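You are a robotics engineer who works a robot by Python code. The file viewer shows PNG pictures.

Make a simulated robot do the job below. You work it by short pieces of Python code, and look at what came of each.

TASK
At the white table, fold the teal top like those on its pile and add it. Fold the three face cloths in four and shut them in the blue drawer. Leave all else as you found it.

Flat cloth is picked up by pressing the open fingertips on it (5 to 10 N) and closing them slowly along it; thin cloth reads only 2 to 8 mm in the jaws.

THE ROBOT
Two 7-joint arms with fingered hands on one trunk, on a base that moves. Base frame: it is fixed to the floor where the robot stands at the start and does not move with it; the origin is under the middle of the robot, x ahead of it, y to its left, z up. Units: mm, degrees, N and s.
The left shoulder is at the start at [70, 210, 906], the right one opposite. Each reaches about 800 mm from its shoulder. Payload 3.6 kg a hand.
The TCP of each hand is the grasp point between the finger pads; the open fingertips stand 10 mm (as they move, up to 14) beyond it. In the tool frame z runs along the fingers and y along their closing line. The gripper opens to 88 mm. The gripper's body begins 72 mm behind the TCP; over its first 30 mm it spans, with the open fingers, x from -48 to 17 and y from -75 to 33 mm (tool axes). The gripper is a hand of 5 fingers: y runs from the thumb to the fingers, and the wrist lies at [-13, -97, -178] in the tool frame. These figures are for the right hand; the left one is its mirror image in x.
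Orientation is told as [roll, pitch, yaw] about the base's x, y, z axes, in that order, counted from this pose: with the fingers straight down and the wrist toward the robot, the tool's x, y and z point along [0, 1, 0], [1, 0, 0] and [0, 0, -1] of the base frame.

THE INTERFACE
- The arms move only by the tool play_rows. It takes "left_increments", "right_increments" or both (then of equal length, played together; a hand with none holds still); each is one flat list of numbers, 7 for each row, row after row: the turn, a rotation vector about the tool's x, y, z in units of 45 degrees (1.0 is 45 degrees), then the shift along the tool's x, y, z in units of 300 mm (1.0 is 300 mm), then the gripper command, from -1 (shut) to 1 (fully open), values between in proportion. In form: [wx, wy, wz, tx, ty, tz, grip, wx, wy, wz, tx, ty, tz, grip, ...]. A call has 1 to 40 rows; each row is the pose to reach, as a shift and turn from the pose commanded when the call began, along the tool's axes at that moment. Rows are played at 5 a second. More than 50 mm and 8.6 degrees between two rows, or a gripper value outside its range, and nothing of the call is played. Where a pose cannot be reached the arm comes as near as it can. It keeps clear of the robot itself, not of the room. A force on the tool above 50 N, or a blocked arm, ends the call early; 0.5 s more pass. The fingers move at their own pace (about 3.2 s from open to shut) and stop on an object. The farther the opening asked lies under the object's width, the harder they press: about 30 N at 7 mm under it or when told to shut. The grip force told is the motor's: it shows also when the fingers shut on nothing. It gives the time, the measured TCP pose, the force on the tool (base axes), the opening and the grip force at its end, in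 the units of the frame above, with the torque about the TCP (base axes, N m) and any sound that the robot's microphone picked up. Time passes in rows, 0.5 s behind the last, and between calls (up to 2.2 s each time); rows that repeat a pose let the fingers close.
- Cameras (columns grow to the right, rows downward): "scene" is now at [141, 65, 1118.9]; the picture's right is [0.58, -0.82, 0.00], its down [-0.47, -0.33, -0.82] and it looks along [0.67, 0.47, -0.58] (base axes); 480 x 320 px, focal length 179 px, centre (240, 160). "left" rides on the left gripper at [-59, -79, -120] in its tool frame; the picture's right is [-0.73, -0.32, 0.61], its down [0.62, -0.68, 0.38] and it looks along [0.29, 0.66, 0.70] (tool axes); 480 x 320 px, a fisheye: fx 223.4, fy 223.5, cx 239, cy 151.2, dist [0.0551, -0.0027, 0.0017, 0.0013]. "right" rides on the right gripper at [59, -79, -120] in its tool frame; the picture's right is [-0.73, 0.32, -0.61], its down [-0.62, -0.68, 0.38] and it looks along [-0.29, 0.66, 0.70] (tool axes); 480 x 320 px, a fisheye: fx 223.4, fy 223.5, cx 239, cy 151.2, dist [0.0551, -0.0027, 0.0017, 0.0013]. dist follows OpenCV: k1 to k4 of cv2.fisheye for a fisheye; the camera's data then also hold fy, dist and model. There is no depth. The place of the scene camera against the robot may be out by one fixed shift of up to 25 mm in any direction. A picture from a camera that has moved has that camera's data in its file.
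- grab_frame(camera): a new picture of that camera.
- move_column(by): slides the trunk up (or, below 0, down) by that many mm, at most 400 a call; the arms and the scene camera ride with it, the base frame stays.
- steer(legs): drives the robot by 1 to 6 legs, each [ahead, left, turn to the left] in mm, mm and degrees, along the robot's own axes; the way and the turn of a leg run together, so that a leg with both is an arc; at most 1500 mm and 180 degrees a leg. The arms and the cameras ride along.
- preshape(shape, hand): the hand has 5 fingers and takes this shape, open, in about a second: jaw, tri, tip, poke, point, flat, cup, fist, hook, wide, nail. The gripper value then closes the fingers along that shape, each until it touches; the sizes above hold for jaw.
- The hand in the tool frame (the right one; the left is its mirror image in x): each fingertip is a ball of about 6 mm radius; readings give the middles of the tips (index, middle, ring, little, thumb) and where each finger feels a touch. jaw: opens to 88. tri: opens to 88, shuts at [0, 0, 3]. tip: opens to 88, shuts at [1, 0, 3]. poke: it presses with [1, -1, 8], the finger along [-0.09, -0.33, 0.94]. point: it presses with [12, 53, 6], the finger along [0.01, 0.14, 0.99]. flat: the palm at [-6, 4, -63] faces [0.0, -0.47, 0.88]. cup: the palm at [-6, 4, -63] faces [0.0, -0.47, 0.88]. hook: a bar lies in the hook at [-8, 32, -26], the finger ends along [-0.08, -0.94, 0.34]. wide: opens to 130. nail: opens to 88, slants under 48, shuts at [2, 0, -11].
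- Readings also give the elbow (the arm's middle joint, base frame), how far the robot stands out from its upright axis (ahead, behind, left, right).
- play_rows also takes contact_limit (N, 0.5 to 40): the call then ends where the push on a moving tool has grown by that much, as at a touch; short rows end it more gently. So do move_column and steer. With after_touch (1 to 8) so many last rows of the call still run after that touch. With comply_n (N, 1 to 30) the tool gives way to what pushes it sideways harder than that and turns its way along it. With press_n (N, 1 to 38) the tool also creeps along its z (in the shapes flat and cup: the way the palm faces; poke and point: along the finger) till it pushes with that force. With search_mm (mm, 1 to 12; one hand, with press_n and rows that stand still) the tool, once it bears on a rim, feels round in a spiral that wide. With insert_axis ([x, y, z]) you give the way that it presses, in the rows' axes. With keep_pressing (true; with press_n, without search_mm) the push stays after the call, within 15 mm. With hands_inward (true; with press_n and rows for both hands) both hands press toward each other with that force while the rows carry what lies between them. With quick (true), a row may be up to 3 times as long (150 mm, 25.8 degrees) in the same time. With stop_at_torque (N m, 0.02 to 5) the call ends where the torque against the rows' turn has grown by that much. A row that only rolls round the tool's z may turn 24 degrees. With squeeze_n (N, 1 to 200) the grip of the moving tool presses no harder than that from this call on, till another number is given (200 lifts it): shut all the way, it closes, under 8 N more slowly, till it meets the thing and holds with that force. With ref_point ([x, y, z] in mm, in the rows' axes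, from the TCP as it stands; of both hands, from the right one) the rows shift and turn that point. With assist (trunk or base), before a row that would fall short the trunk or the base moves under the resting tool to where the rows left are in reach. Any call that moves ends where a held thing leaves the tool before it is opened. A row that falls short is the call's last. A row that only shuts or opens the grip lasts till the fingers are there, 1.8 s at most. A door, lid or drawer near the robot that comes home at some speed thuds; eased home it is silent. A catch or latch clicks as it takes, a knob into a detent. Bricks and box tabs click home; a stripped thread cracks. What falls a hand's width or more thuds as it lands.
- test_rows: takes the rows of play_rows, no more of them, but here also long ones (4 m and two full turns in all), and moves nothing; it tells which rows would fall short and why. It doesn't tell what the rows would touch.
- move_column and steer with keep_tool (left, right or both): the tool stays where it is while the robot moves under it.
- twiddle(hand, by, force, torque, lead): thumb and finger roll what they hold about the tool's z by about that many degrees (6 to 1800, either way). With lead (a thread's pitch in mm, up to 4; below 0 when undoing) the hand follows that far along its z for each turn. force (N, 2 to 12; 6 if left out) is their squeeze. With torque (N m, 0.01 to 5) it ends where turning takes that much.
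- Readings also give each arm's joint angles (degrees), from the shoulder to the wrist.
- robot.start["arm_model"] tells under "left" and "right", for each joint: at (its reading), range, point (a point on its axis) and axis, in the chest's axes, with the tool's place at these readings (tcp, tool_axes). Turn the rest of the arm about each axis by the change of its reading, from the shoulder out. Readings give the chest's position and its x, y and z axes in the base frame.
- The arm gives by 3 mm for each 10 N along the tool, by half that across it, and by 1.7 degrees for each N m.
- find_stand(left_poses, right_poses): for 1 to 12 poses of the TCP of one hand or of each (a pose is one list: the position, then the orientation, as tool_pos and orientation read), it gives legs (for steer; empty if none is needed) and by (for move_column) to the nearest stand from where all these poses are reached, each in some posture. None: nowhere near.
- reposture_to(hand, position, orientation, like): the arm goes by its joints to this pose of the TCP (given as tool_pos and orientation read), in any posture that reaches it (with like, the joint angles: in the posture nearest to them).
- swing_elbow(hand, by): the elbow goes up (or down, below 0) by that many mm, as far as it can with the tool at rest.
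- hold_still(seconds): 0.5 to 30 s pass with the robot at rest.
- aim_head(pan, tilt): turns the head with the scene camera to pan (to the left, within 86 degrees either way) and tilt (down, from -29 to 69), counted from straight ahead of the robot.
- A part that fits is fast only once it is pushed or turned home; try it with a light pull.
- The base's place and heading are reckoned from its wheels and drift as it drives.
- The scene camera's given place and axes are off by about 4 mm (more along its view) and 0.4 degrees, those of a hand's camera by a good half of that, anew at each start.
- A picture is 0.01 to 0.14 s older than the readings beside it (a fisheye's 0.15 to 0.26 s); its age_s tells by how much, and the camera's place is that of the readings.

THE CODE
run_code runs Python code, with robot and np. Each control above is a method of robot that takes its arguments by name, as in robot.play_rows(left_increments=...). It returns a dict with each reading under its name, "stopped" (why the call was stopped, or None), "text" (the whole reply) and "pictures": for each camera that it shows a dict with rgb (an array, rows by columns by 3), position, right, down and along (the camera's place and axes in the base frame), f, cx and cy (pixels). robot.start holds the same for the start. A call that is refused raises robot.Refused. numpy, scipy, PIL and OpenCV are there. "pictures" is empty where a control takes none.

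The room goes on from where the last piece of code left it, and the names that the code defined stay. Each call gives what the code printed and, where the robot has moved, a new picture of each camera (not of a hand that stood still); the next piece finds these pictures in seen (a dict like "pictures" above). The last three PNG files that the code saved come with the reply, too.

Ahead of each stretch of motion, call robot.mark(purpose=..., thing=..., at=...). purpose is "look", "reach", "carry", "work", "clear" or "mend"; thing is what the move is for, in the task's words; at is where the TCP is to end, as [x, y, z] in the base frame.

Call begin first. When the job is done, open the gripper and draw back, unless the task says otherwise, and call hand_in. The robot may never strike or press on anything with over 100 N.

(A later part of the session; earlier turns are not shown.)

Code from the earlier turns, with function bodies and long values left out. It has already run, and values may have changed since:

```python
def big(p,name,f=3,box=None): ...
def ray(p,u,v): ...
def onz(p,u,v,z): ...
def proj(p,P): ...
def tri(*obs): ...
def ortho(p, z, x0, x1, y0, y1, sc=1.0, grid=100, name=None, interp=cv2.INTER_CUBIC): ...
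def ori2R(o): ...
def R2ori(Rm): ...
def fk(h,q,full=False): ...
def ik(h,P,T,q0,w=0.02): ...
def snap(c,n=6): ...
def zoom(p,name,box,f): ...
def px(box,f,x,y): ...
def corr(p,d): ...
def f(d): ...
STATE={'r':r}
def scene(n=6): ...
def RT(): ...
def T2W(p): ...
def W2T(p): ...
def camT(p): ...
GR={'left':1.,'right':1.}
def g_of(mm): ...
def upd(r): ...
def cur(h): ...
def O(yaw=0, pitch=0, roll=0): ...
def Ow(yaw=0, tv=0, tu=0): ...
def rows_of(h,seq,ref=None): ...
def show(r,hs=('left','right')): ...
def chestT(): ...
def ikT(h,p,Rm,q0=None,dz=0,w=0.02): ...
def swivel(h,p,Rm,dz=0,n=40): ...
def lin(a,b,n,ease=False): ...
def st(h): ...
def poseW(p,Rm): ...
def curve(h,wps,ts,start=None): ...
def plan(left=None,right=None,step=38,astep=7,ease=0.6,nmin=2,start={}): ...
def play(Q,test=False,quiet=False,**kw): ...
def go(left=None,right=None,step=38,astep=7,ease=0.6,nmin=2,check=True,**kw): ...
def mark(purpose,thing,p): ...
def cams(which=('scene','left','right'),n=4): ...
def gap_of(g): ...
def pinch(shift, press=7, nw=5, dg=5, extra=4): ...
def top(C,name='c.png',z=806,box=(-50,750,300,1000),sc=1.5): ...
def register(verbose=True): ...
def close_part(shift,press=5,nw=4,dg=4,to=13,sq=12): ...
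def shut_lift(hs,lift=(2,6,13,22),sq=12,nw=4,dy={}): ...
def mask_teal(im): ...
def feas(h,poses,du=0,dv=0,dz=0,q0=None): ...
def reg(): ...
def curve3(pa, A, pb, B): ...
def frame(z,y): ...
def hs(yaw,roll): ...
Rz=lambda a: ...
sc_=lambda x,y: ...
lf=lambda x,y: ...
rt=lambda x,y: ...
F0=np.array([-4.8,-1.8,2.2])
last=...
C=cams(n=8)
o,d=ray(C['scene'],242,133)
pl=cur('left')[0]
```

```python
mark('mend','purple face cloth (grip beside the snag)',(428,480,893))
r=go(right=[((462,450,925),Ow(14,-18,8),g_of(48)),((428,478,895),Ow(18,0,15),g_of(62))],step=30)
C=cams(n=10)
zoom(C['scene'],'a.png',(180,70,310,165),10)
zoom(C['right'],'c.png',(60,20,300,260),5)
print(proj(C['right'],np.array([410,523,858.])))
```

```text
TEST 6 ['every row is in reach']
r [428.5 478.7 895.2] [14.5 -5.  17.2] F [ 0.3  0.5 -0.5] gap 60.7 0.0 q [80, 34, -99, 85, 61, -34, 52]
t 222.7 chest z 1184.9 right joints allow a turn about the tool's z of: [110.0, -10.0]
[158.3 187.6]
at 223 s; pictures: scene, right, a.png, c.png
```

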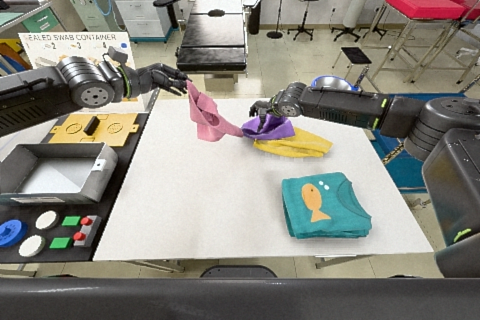

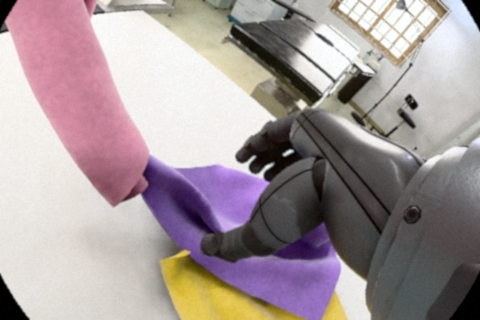

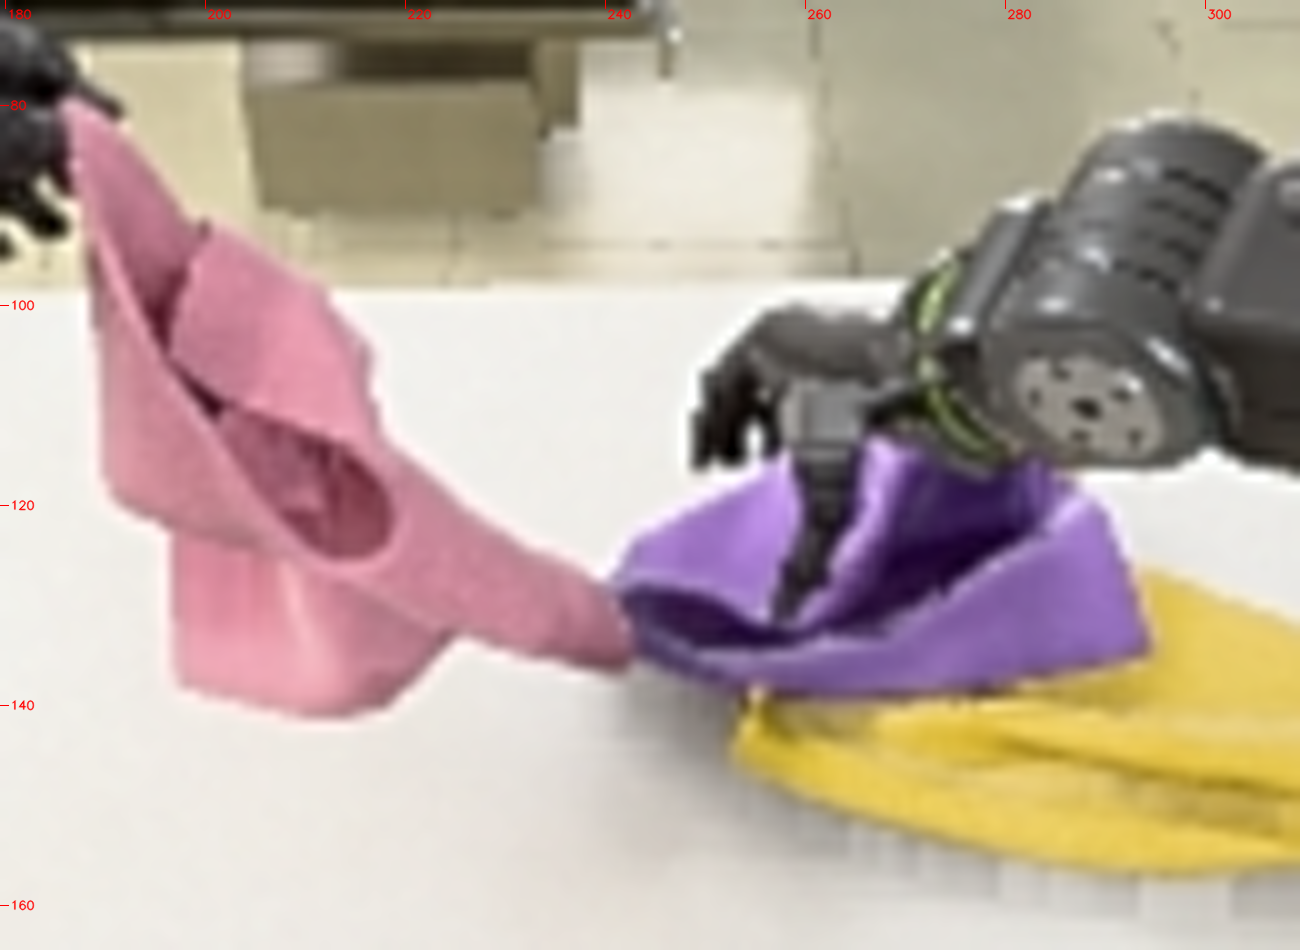

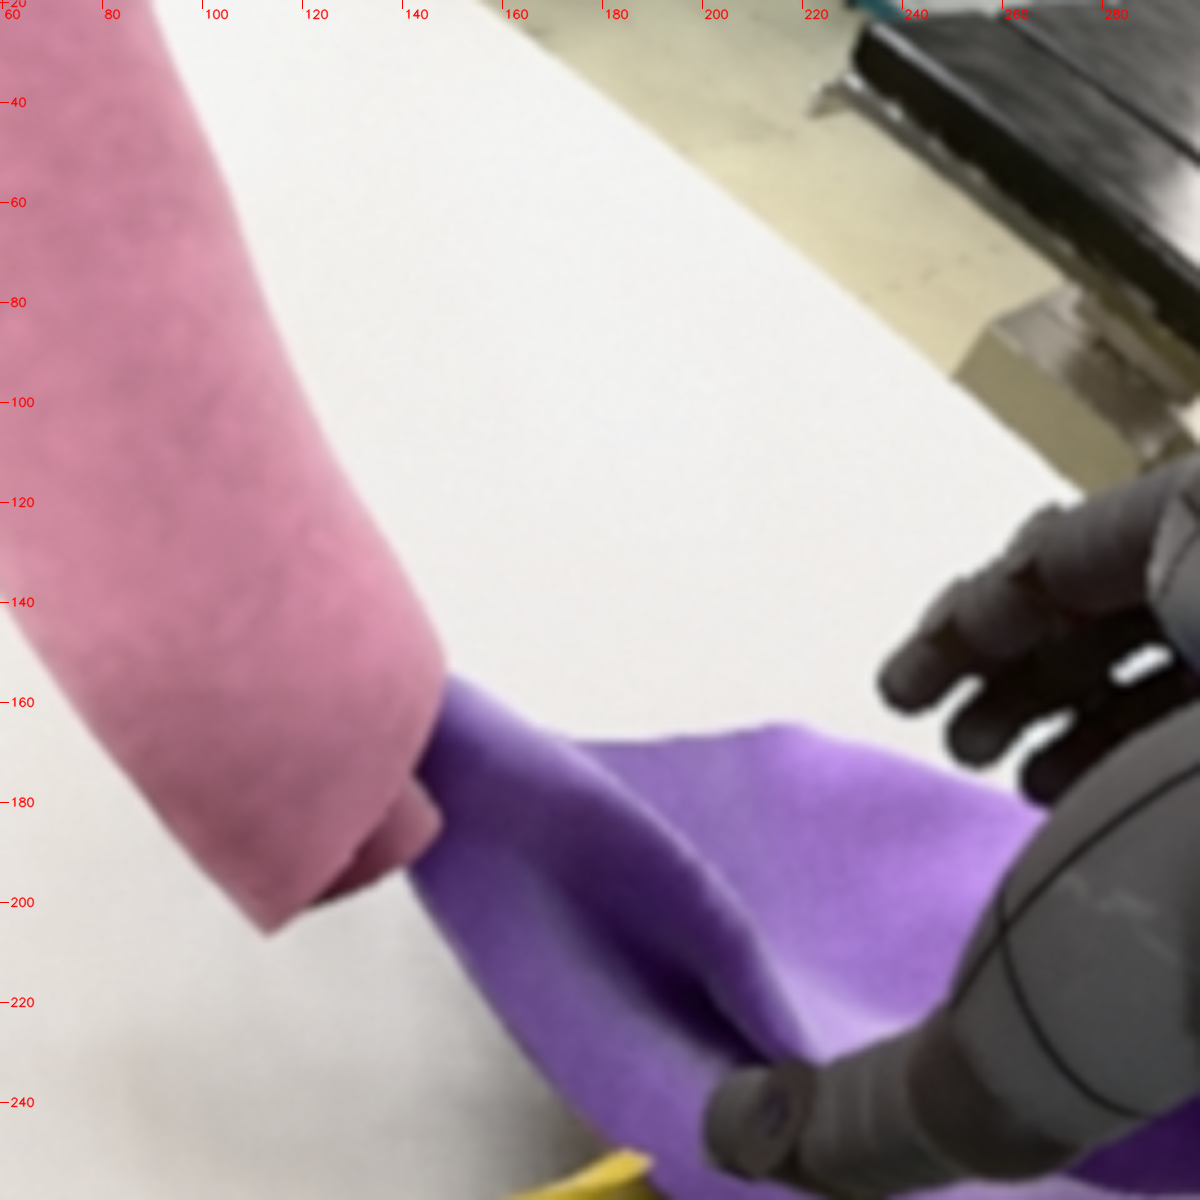

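```python
C=cams(n=20)
zoom(C['right'],'a.png',(100,135,200,225),12)
zoom(C['right'],'b.png',(145,225,245,315),12)
print(tri((C['right'],149,154),(C['scene'],240.5,128)))
print(tri((C['right'],113,206),(C['scene'],242.5,136)))
print(tri((C['right'],186,251),(C['scene'],255,138.5)))
print(tri((C['right'],185,180),(C['scene'],247,128.7)))
print(tri((C['right'],216,164),(C['scene'],243,123)))
print(tri((C['right'],160,222),(C['scene'],247,136)))
```

```text
(array([399.6, 530.8, 899.2]), [2.6, 2.6])
(array([365.6, 522.4, 890. ]), [0.9, 0.9])
(array([394.4, 473.2, 844.4]), [0.6, 0.6])
(array([418.1, 507. , 877.4]), [3.6, 3.6])
(array([498.6, 515.3, 825.2]), [1.5, 1.5])
(array([391.3, 503. , 861. ]), [2.3, 2.3])
at 223 s; pictures: a.png, b.png
```

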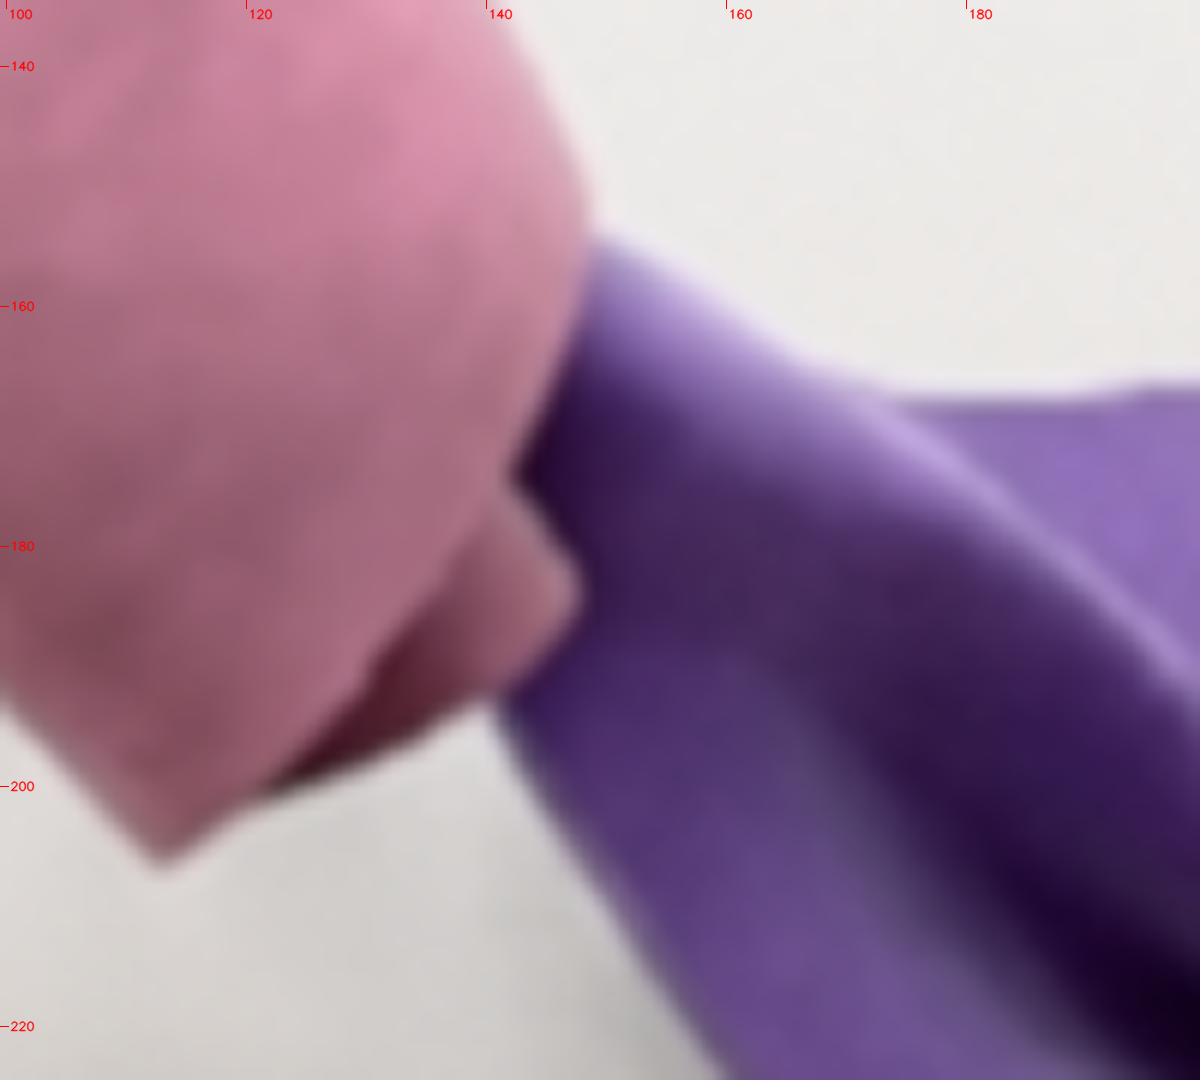

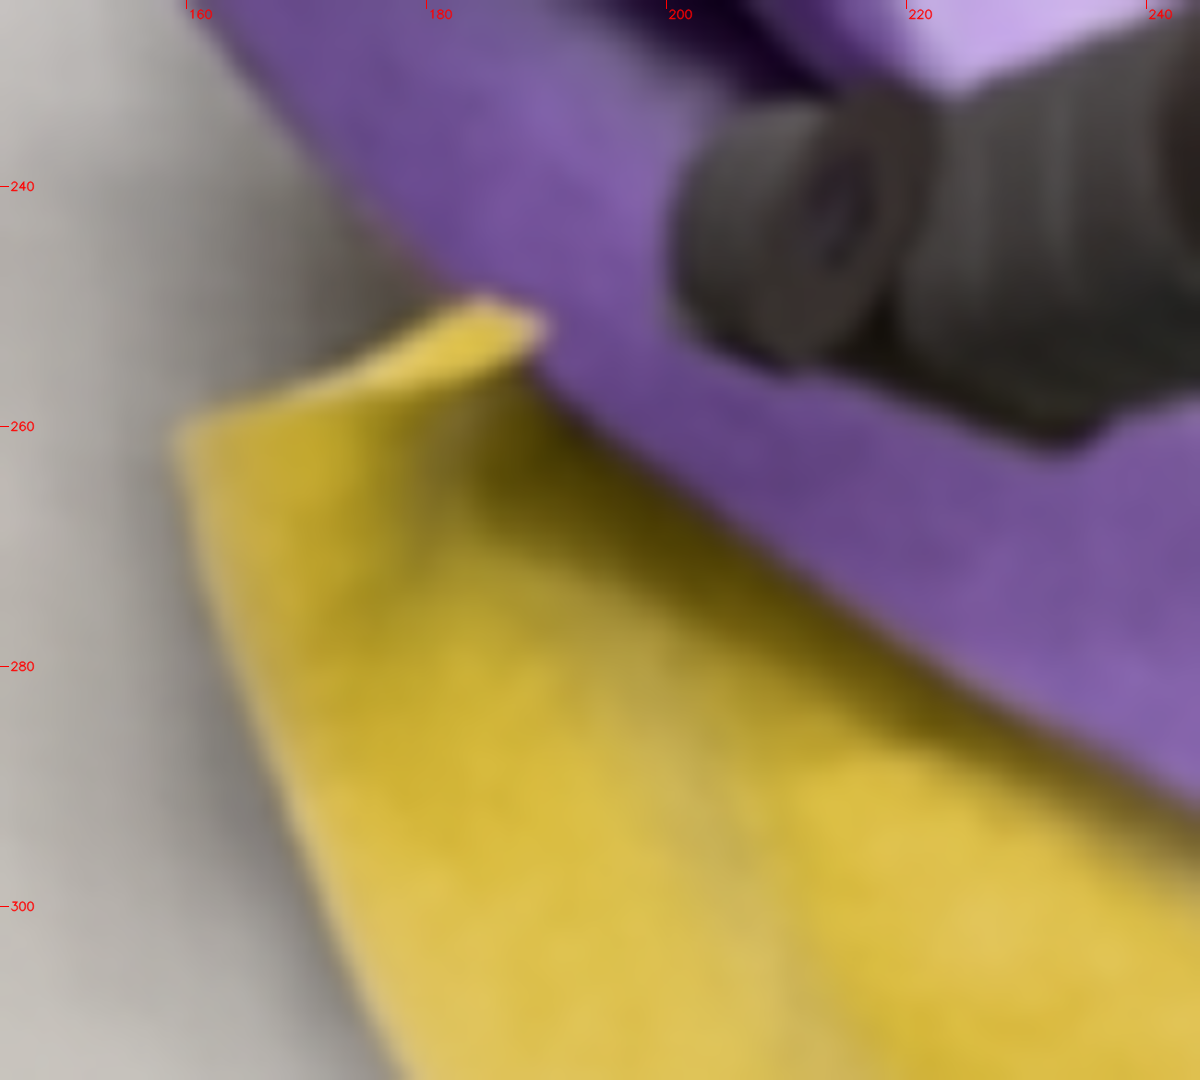

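```python
Rg=frame((-0.2,0.45,-0.87),(0.85,0.5,0.06))
mark('mend','purple face cloth (grip beside the snag)',(412,503,860))
r=go(right=[((418,492,878),Rg,g_of(62)),((412,503,860),Rg,g_of(58))],step=20)
rows=[[0,0,0,0,0,0,-1.]]*3;GR['right']=-1.
r=upd(robot.play_rows(right_increments=[float(x) for q in rows for x in q],squeeze_n=20));show(r);print(r['right_fingertips'])
C=cams(n=6)
zoom(C['scene'],'a.png',(180,70,310,165),10)
zoom(C['right'],'c.png',(100,60,340,300),5)
```

```text
TEST 5 ['every row is in reach']
r [411.6 502.6 859.2] [29.2 -3.3 30.4] F [ 1.1 -0.3 -1. ] gap 57.6 0.1 q [69, 30, -88, 70, 106, -33, -1]
t 224.5 chest z 1184.9 right joints allow a turn about the tool's z of: [10.0, -40.0]
l [ 365.5  673.1 1085.2] [-60.6  -0.7   5.2] F [-5.4 -1.9  2.3] gap 0.5 14.3 q [88, 66, -92, 115, 70, -20, 89]
r [411.7 502.6 859.3] [29.1 -3.2 30.4] F [ 0.9 -0.3 -0.8] gap 0.0 20.1 q [69, 30, -88, 70, 106, -33, -1]
t 227.6 chest z 1184.9 left_mean force: [-5.06, -2.64, 2.35] | right_mean force: [1.0, -0.15, -0.86] | right joints allow a turn about the tool's z of: [10.0, -40.0]
[[5.9, 2.7, 3.8], [-12.0, 3.4, 3.8], [-23.5, 0.4, 1.4], [-34.8, 0.0, -9.5], [-0.2, -11.3, 3.7]]
at 228 s; pictures: scene, right, a.png, c.png
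```

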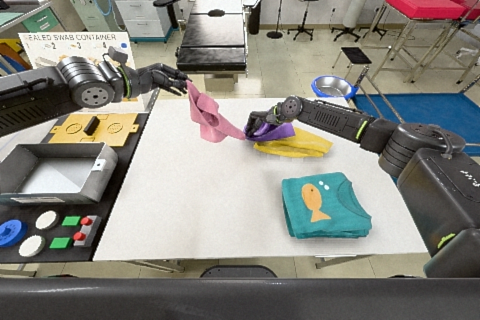

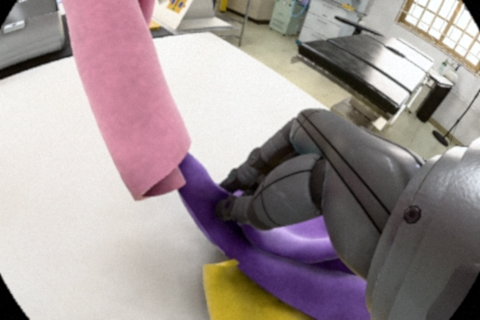

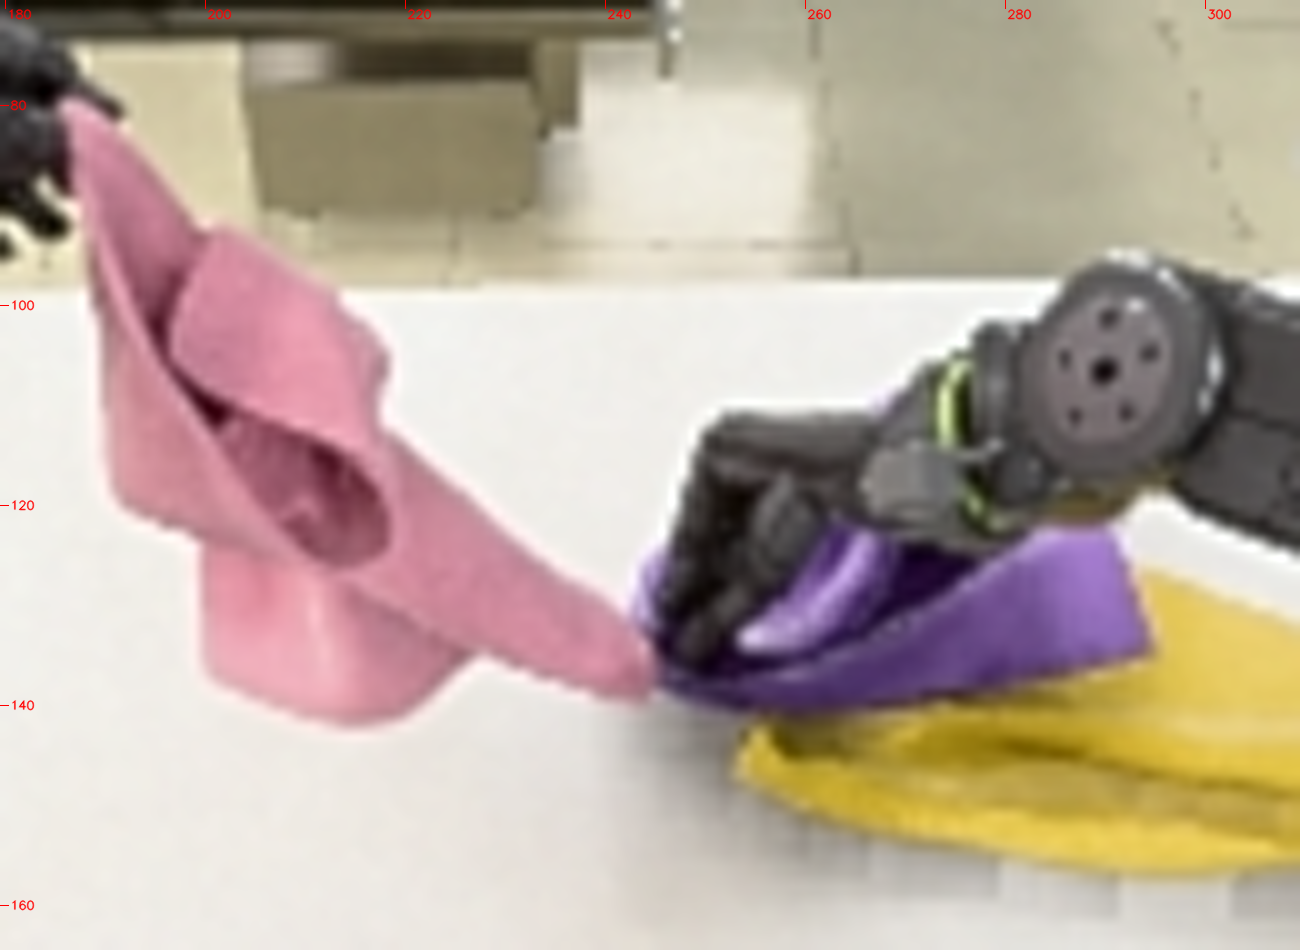

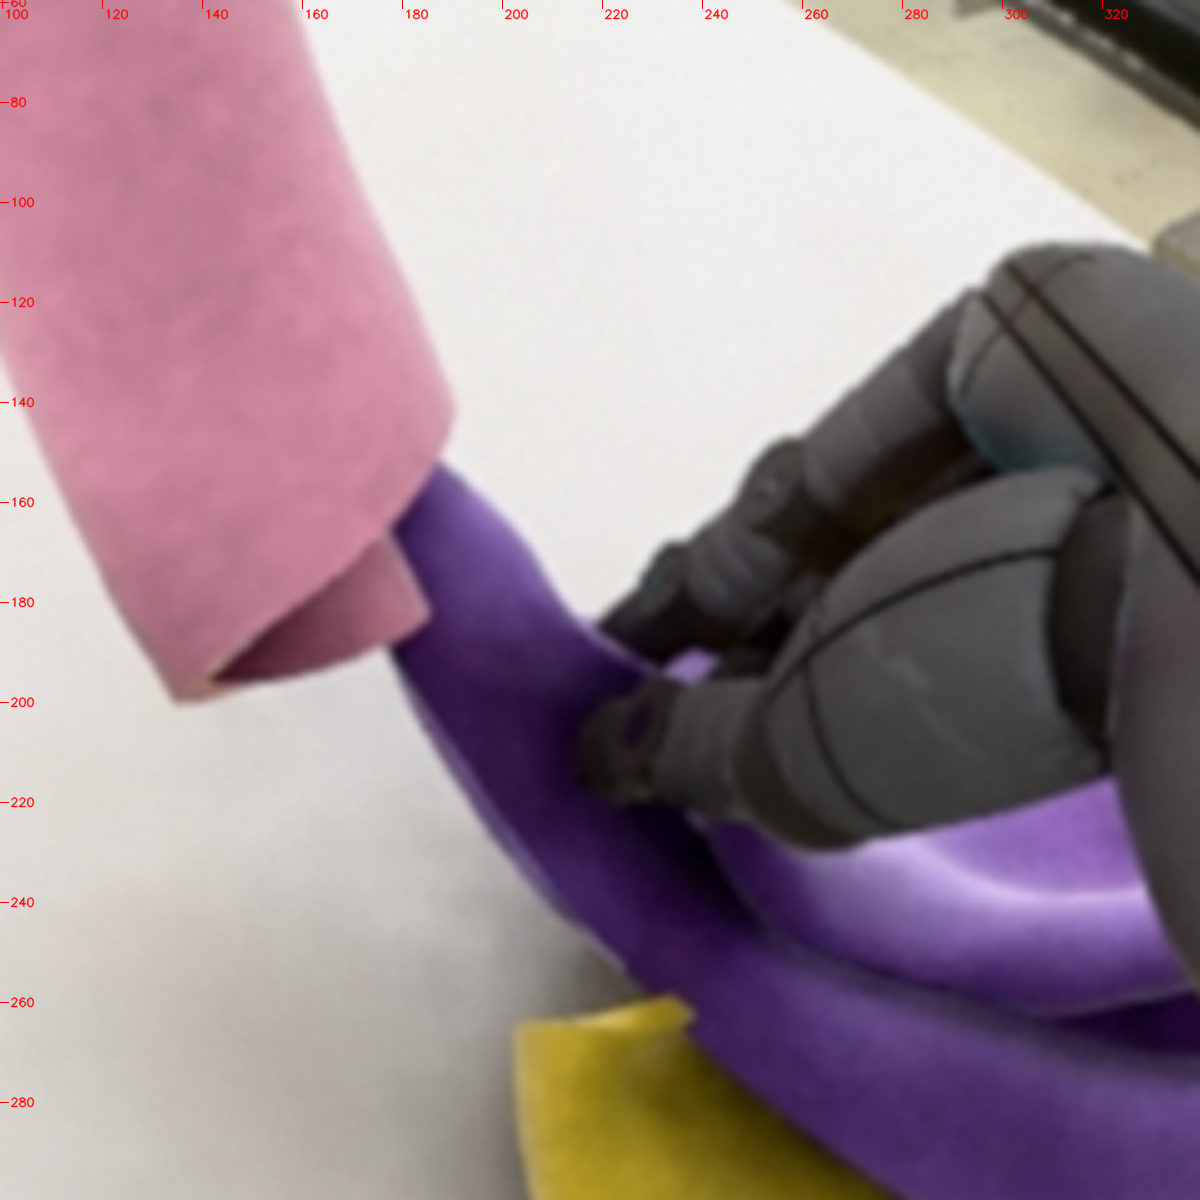

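```python
mark('mend','pink face cloth (pull it free of the purple)',(360,740,1085))
r=go(left=[((360,745,1085),hs(5,-60),-1.)],step=12,contact_limit=12,squeeze_n=20);show(r,['right'])
def tug(n,stepmm=8,lim=40,sq=None):
    last=0
    for i in range(n):
        pl,Rl=cur('left');pr,Rr=cur('right');d=(pl-pr)/np.linalg.norm(pl-pr)
        rows=[]
        for s in (stepmm/2,stepmm):
            t=Rl.T@(d*s)/300;rows+=[0,0,0,*t,-1.]
        r=upd(robot.play_rows(left_increments=[float(x) for x in rows],**({'squeeze_n':sq} if sq else {})))
        Fl=np.array(r['left_wrist_force'])@RT()-F0;Fr=np.array(r['right_wrist_force'])@RT()
        t=Fr@d
        print(i,cur('left')[0],'len',np.linalg.norm(cur('left')[0]-cur('right')[0]).round(0),'T',round(t,1),round(-Fl@d,1),r['left_finger_gap'],r['right_finger_gap'],r['stopped'])
        if r['stopped'] or t<last-5 or t>lim or t<2: break
        last=t
tug(8,7)
C=cams(n=6)
zoom(C['scene'],'a.png',(160,60,320,170),8)
zoom(C['right'],'c.png',(100,60,340,300),5)
```

```text
TEST 7 ['every row is in reach']
STOPPED: stopped in row 7 (left hand): the force on the tool changed by as much as was asked; the commanded pose now lies on the row's line, as far along as the tool got
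l [ 361.1  731.7 1079.8] [-60.    0.3   4.9] F [-4.2 -7.1 -2.9] gap 0.0 19.9 q [87, 74, -91, 112, 99, -21, 59]
t 231.4 chest z 1184.9 left joints allow a turn about the tool's z of: [0.0, -120.0] | stopped in row 7 (left hand): the force on the tool changed by as much as was asked; the commanded pose now lies on the row's line, as far along as the tool got
STOPPED: stopped in row 7 (left hand): the force on the tool changed by as much as was asked; the commanded pose now lies on the row's line, as far along as the tool got
r [411.9 506.6 864.1] [29.7 -3.4 30.4] F [0.4 5.2 4.1] gap 0.0 20.2 q [69, 30, -88, 70, 107, -33, -1]
t 231.4 chest z 1184.9 left joints allow a turn about the tool's z of: [0.0, -120.0] | stopped in row 7 (left hand): the force on the tool changed by as much as was asked; the commanded pose now lies on the row's line, as far along as the tool got
0 [ 359.2  734.8 1083.2] len 320.0 T 8.7 11.4 0.0 0.0 None
1 [ 358.4  738.4 1086.7] len 324.0 T 11.8 15.0 0.0 0.0 None
2 [ 356.4  742.4 1090.2] len 329.0 T 13.0 18.9 0.0 0.0 None
3 [ 355.7  745.5 1093.9] len 333.0 T 15.0 24.0 0.0 0.0 None
4 [ 354.2  753.3 1099.8] len 341.0 T 17.3 18.3 0.0 0.0 None
5 [ 352.7  757.7 1104.7] len 347.0 T 19.7 21.8 0.0 0.0 None
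6 [ 351.7  762.8 1109.3] len 354.0 T 18.6 19.4 0.0 0.0 None
7 [ 350.6  766.4 1113.3] len 359.0 T 21.0 22.8 0.0 0.0 None
at 239 s; pictures: scene, right, left, a.png, c.png
```

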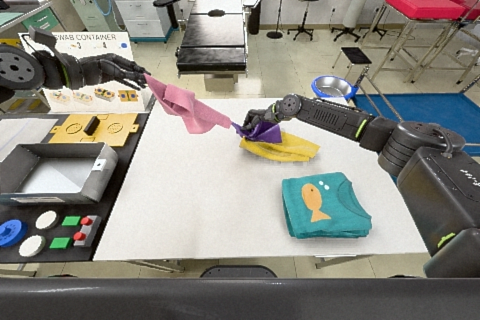

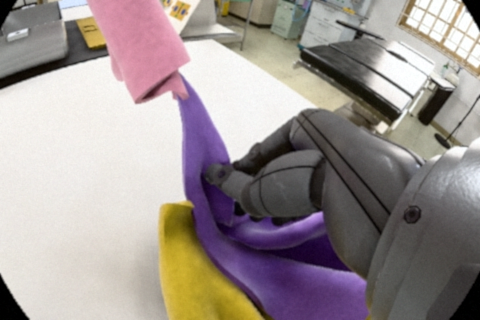

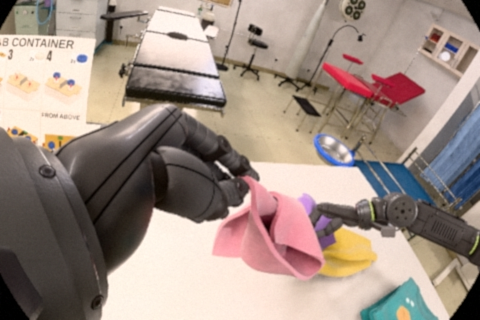

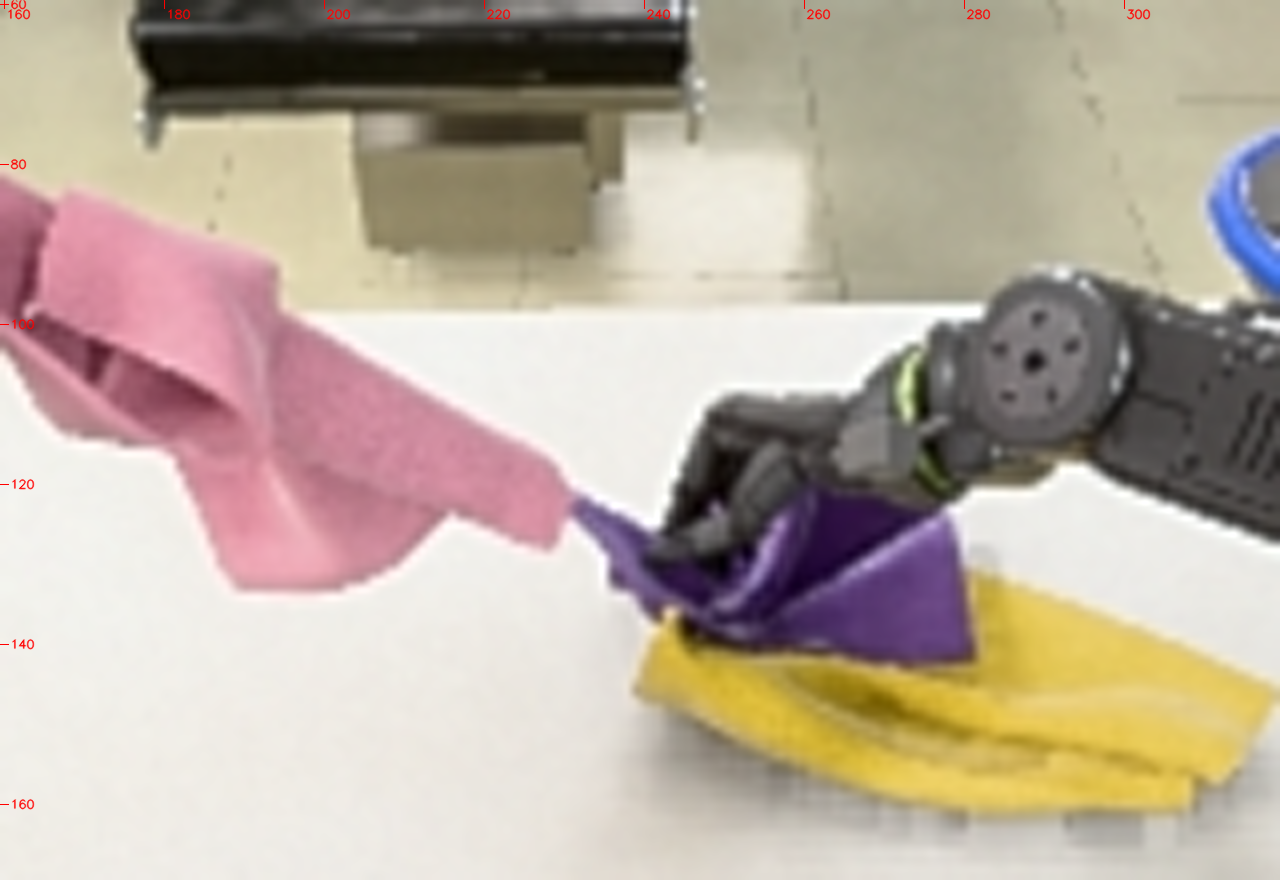

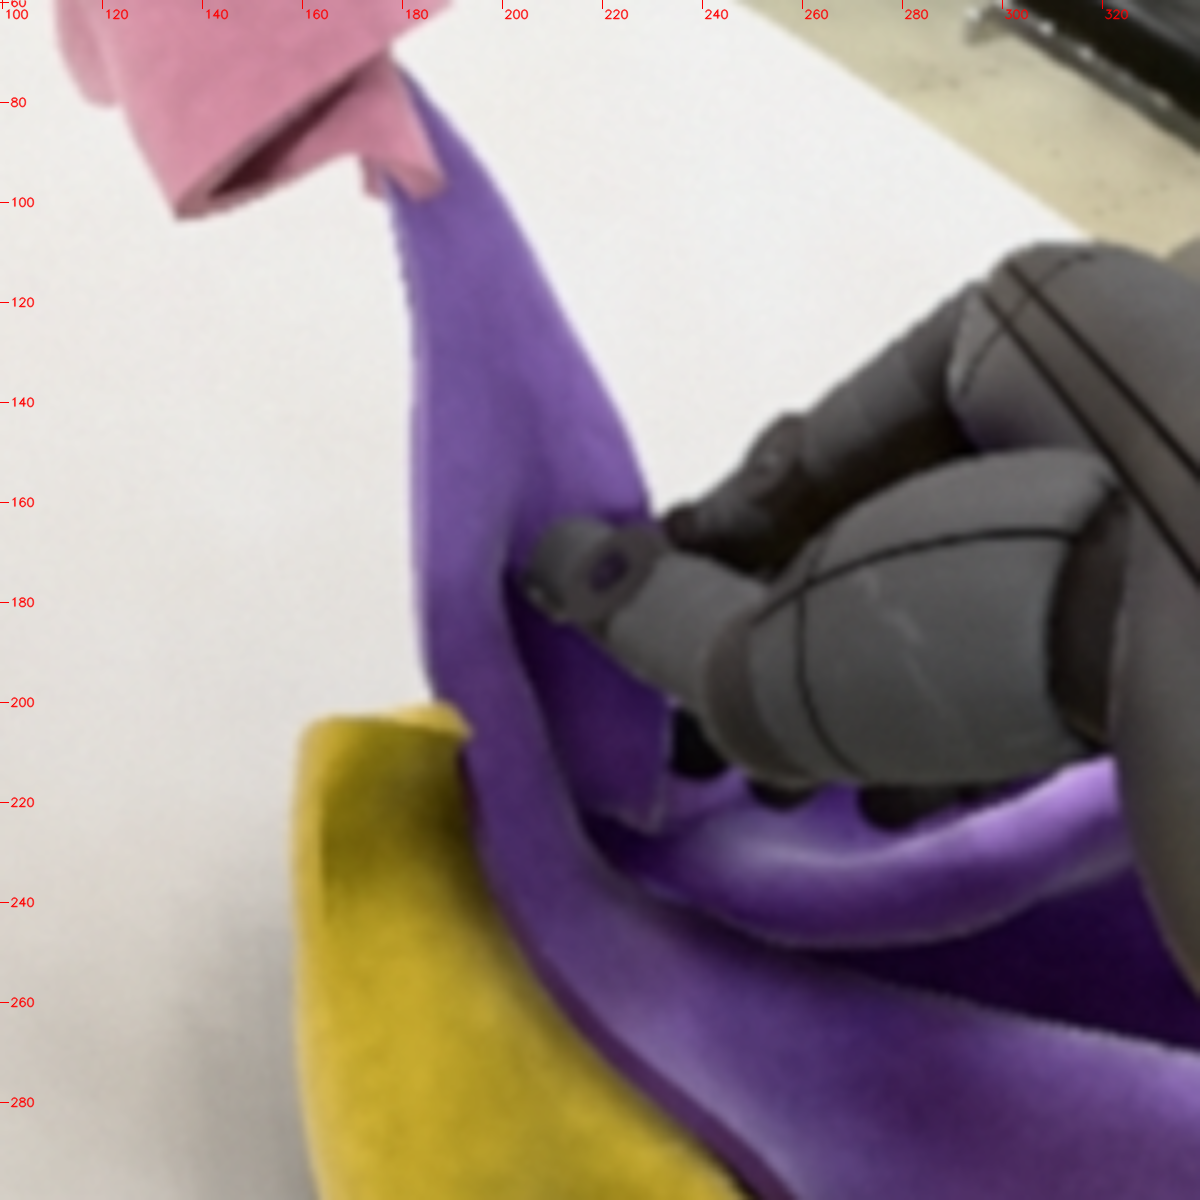

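```python
r=STATE['r'];print(r['left_fingertips'],r['right_fingertips'])
tug(6,7,lim=33)
r=STATE['r'];print(r['left_fingertips'],r['right_fingertips'])
C=cams(n=6)
zoom(C['scene'],'a.png',(130,50,320,170),7)
zoom(C['right'],'c.png',(100,0,340,240),5)
```

```text
[[-8.4, 10.0, 5.6], [9.0, 1.0, 1.0], [22.3, -0.7, -0.4], [35.2, 1.1, -10.3], [-0.2, 6.4, -2.6]] [[6.8, 10.2, 5.9], [-8.4, -5.3, 0.0], [-23.0, -1.5, 1.7], [-34.8, 0.0, -9.5], [20.3, 4.7, -2.3]]
0 [ 349.1  771.1 1117.5] len 364.0 T 24.2 25.5 0.0 0.0 None
1 [ 348.2  781.8 1129.2] len 390.0 T -0.8 0.0 0.0 0.0 None
[[-6.6, 10.0, 4.6], [9.0, 1.0, 1.0], [22.3, -0.7, -0.4], [35.2, 1.1, -10.3], [1.8, 6.1, -1.5]] [[4.5, -3.2, 0.4], [-8.6, -1.2, 1.9], [-22.4, 2.4, 0.1], [-35.3, 4.2, -10.3], [13.8, 10.7, -6.7]]
at 242 s; pictures: scene, right, left, a.png, c.png
```

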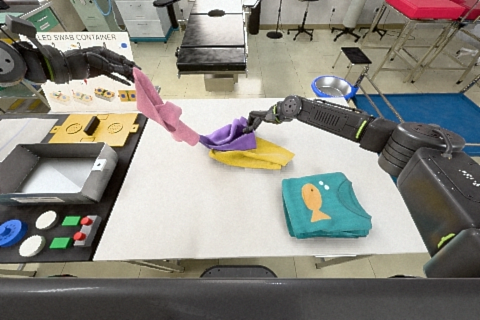

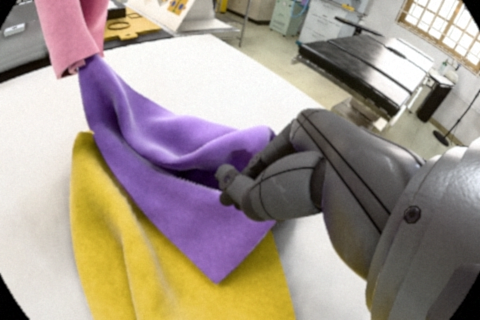

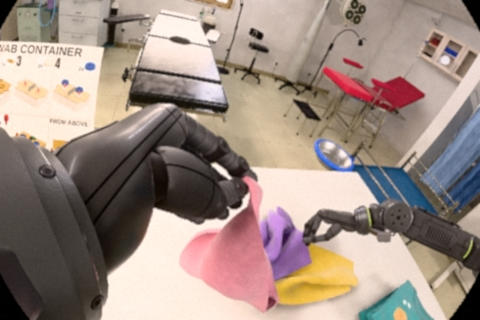

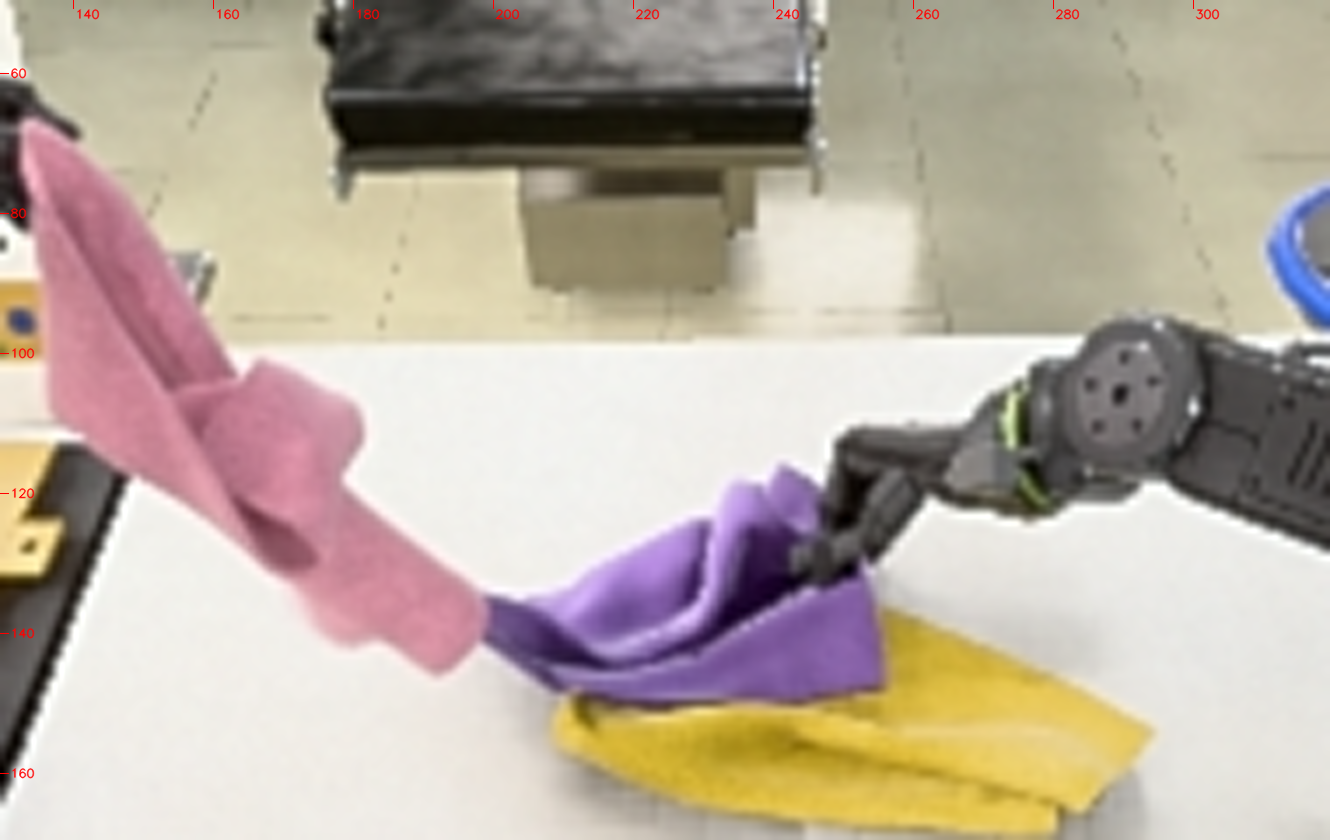

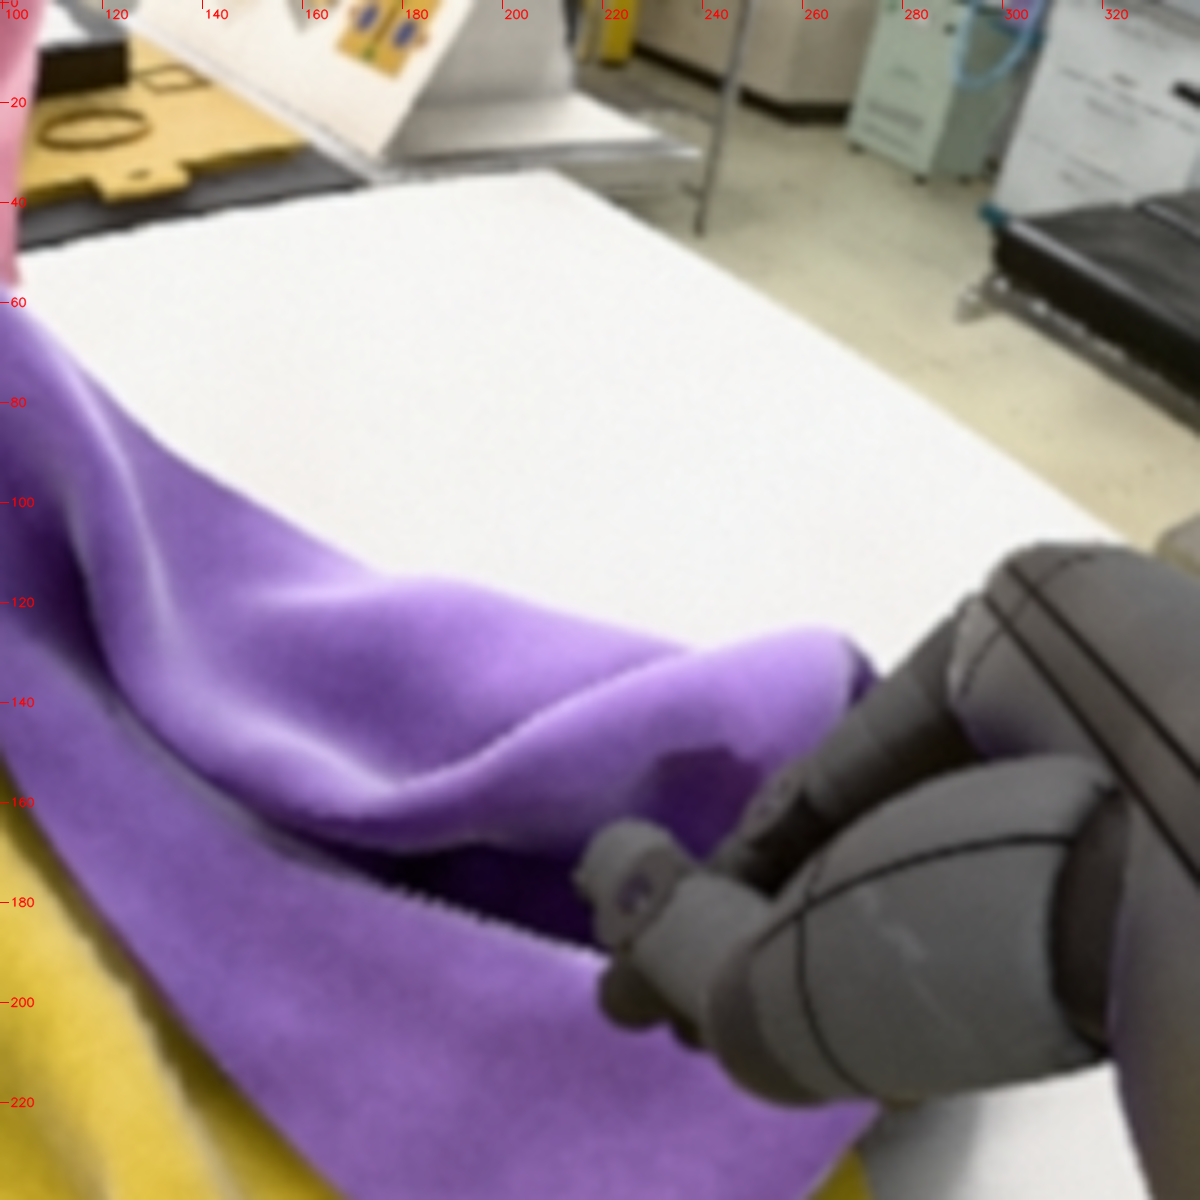

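```python
C=cams(n=16)
zoom(C['left'],'a.png',(170,165,330,320),7)
zoom(C['right'],'b.png',(30,0,150,150),8)
zoom(C['scene'],'c.png',(125,55,225,160),10)
```

```text
at 242 s; pictures: a.png, b.png, c.png
```

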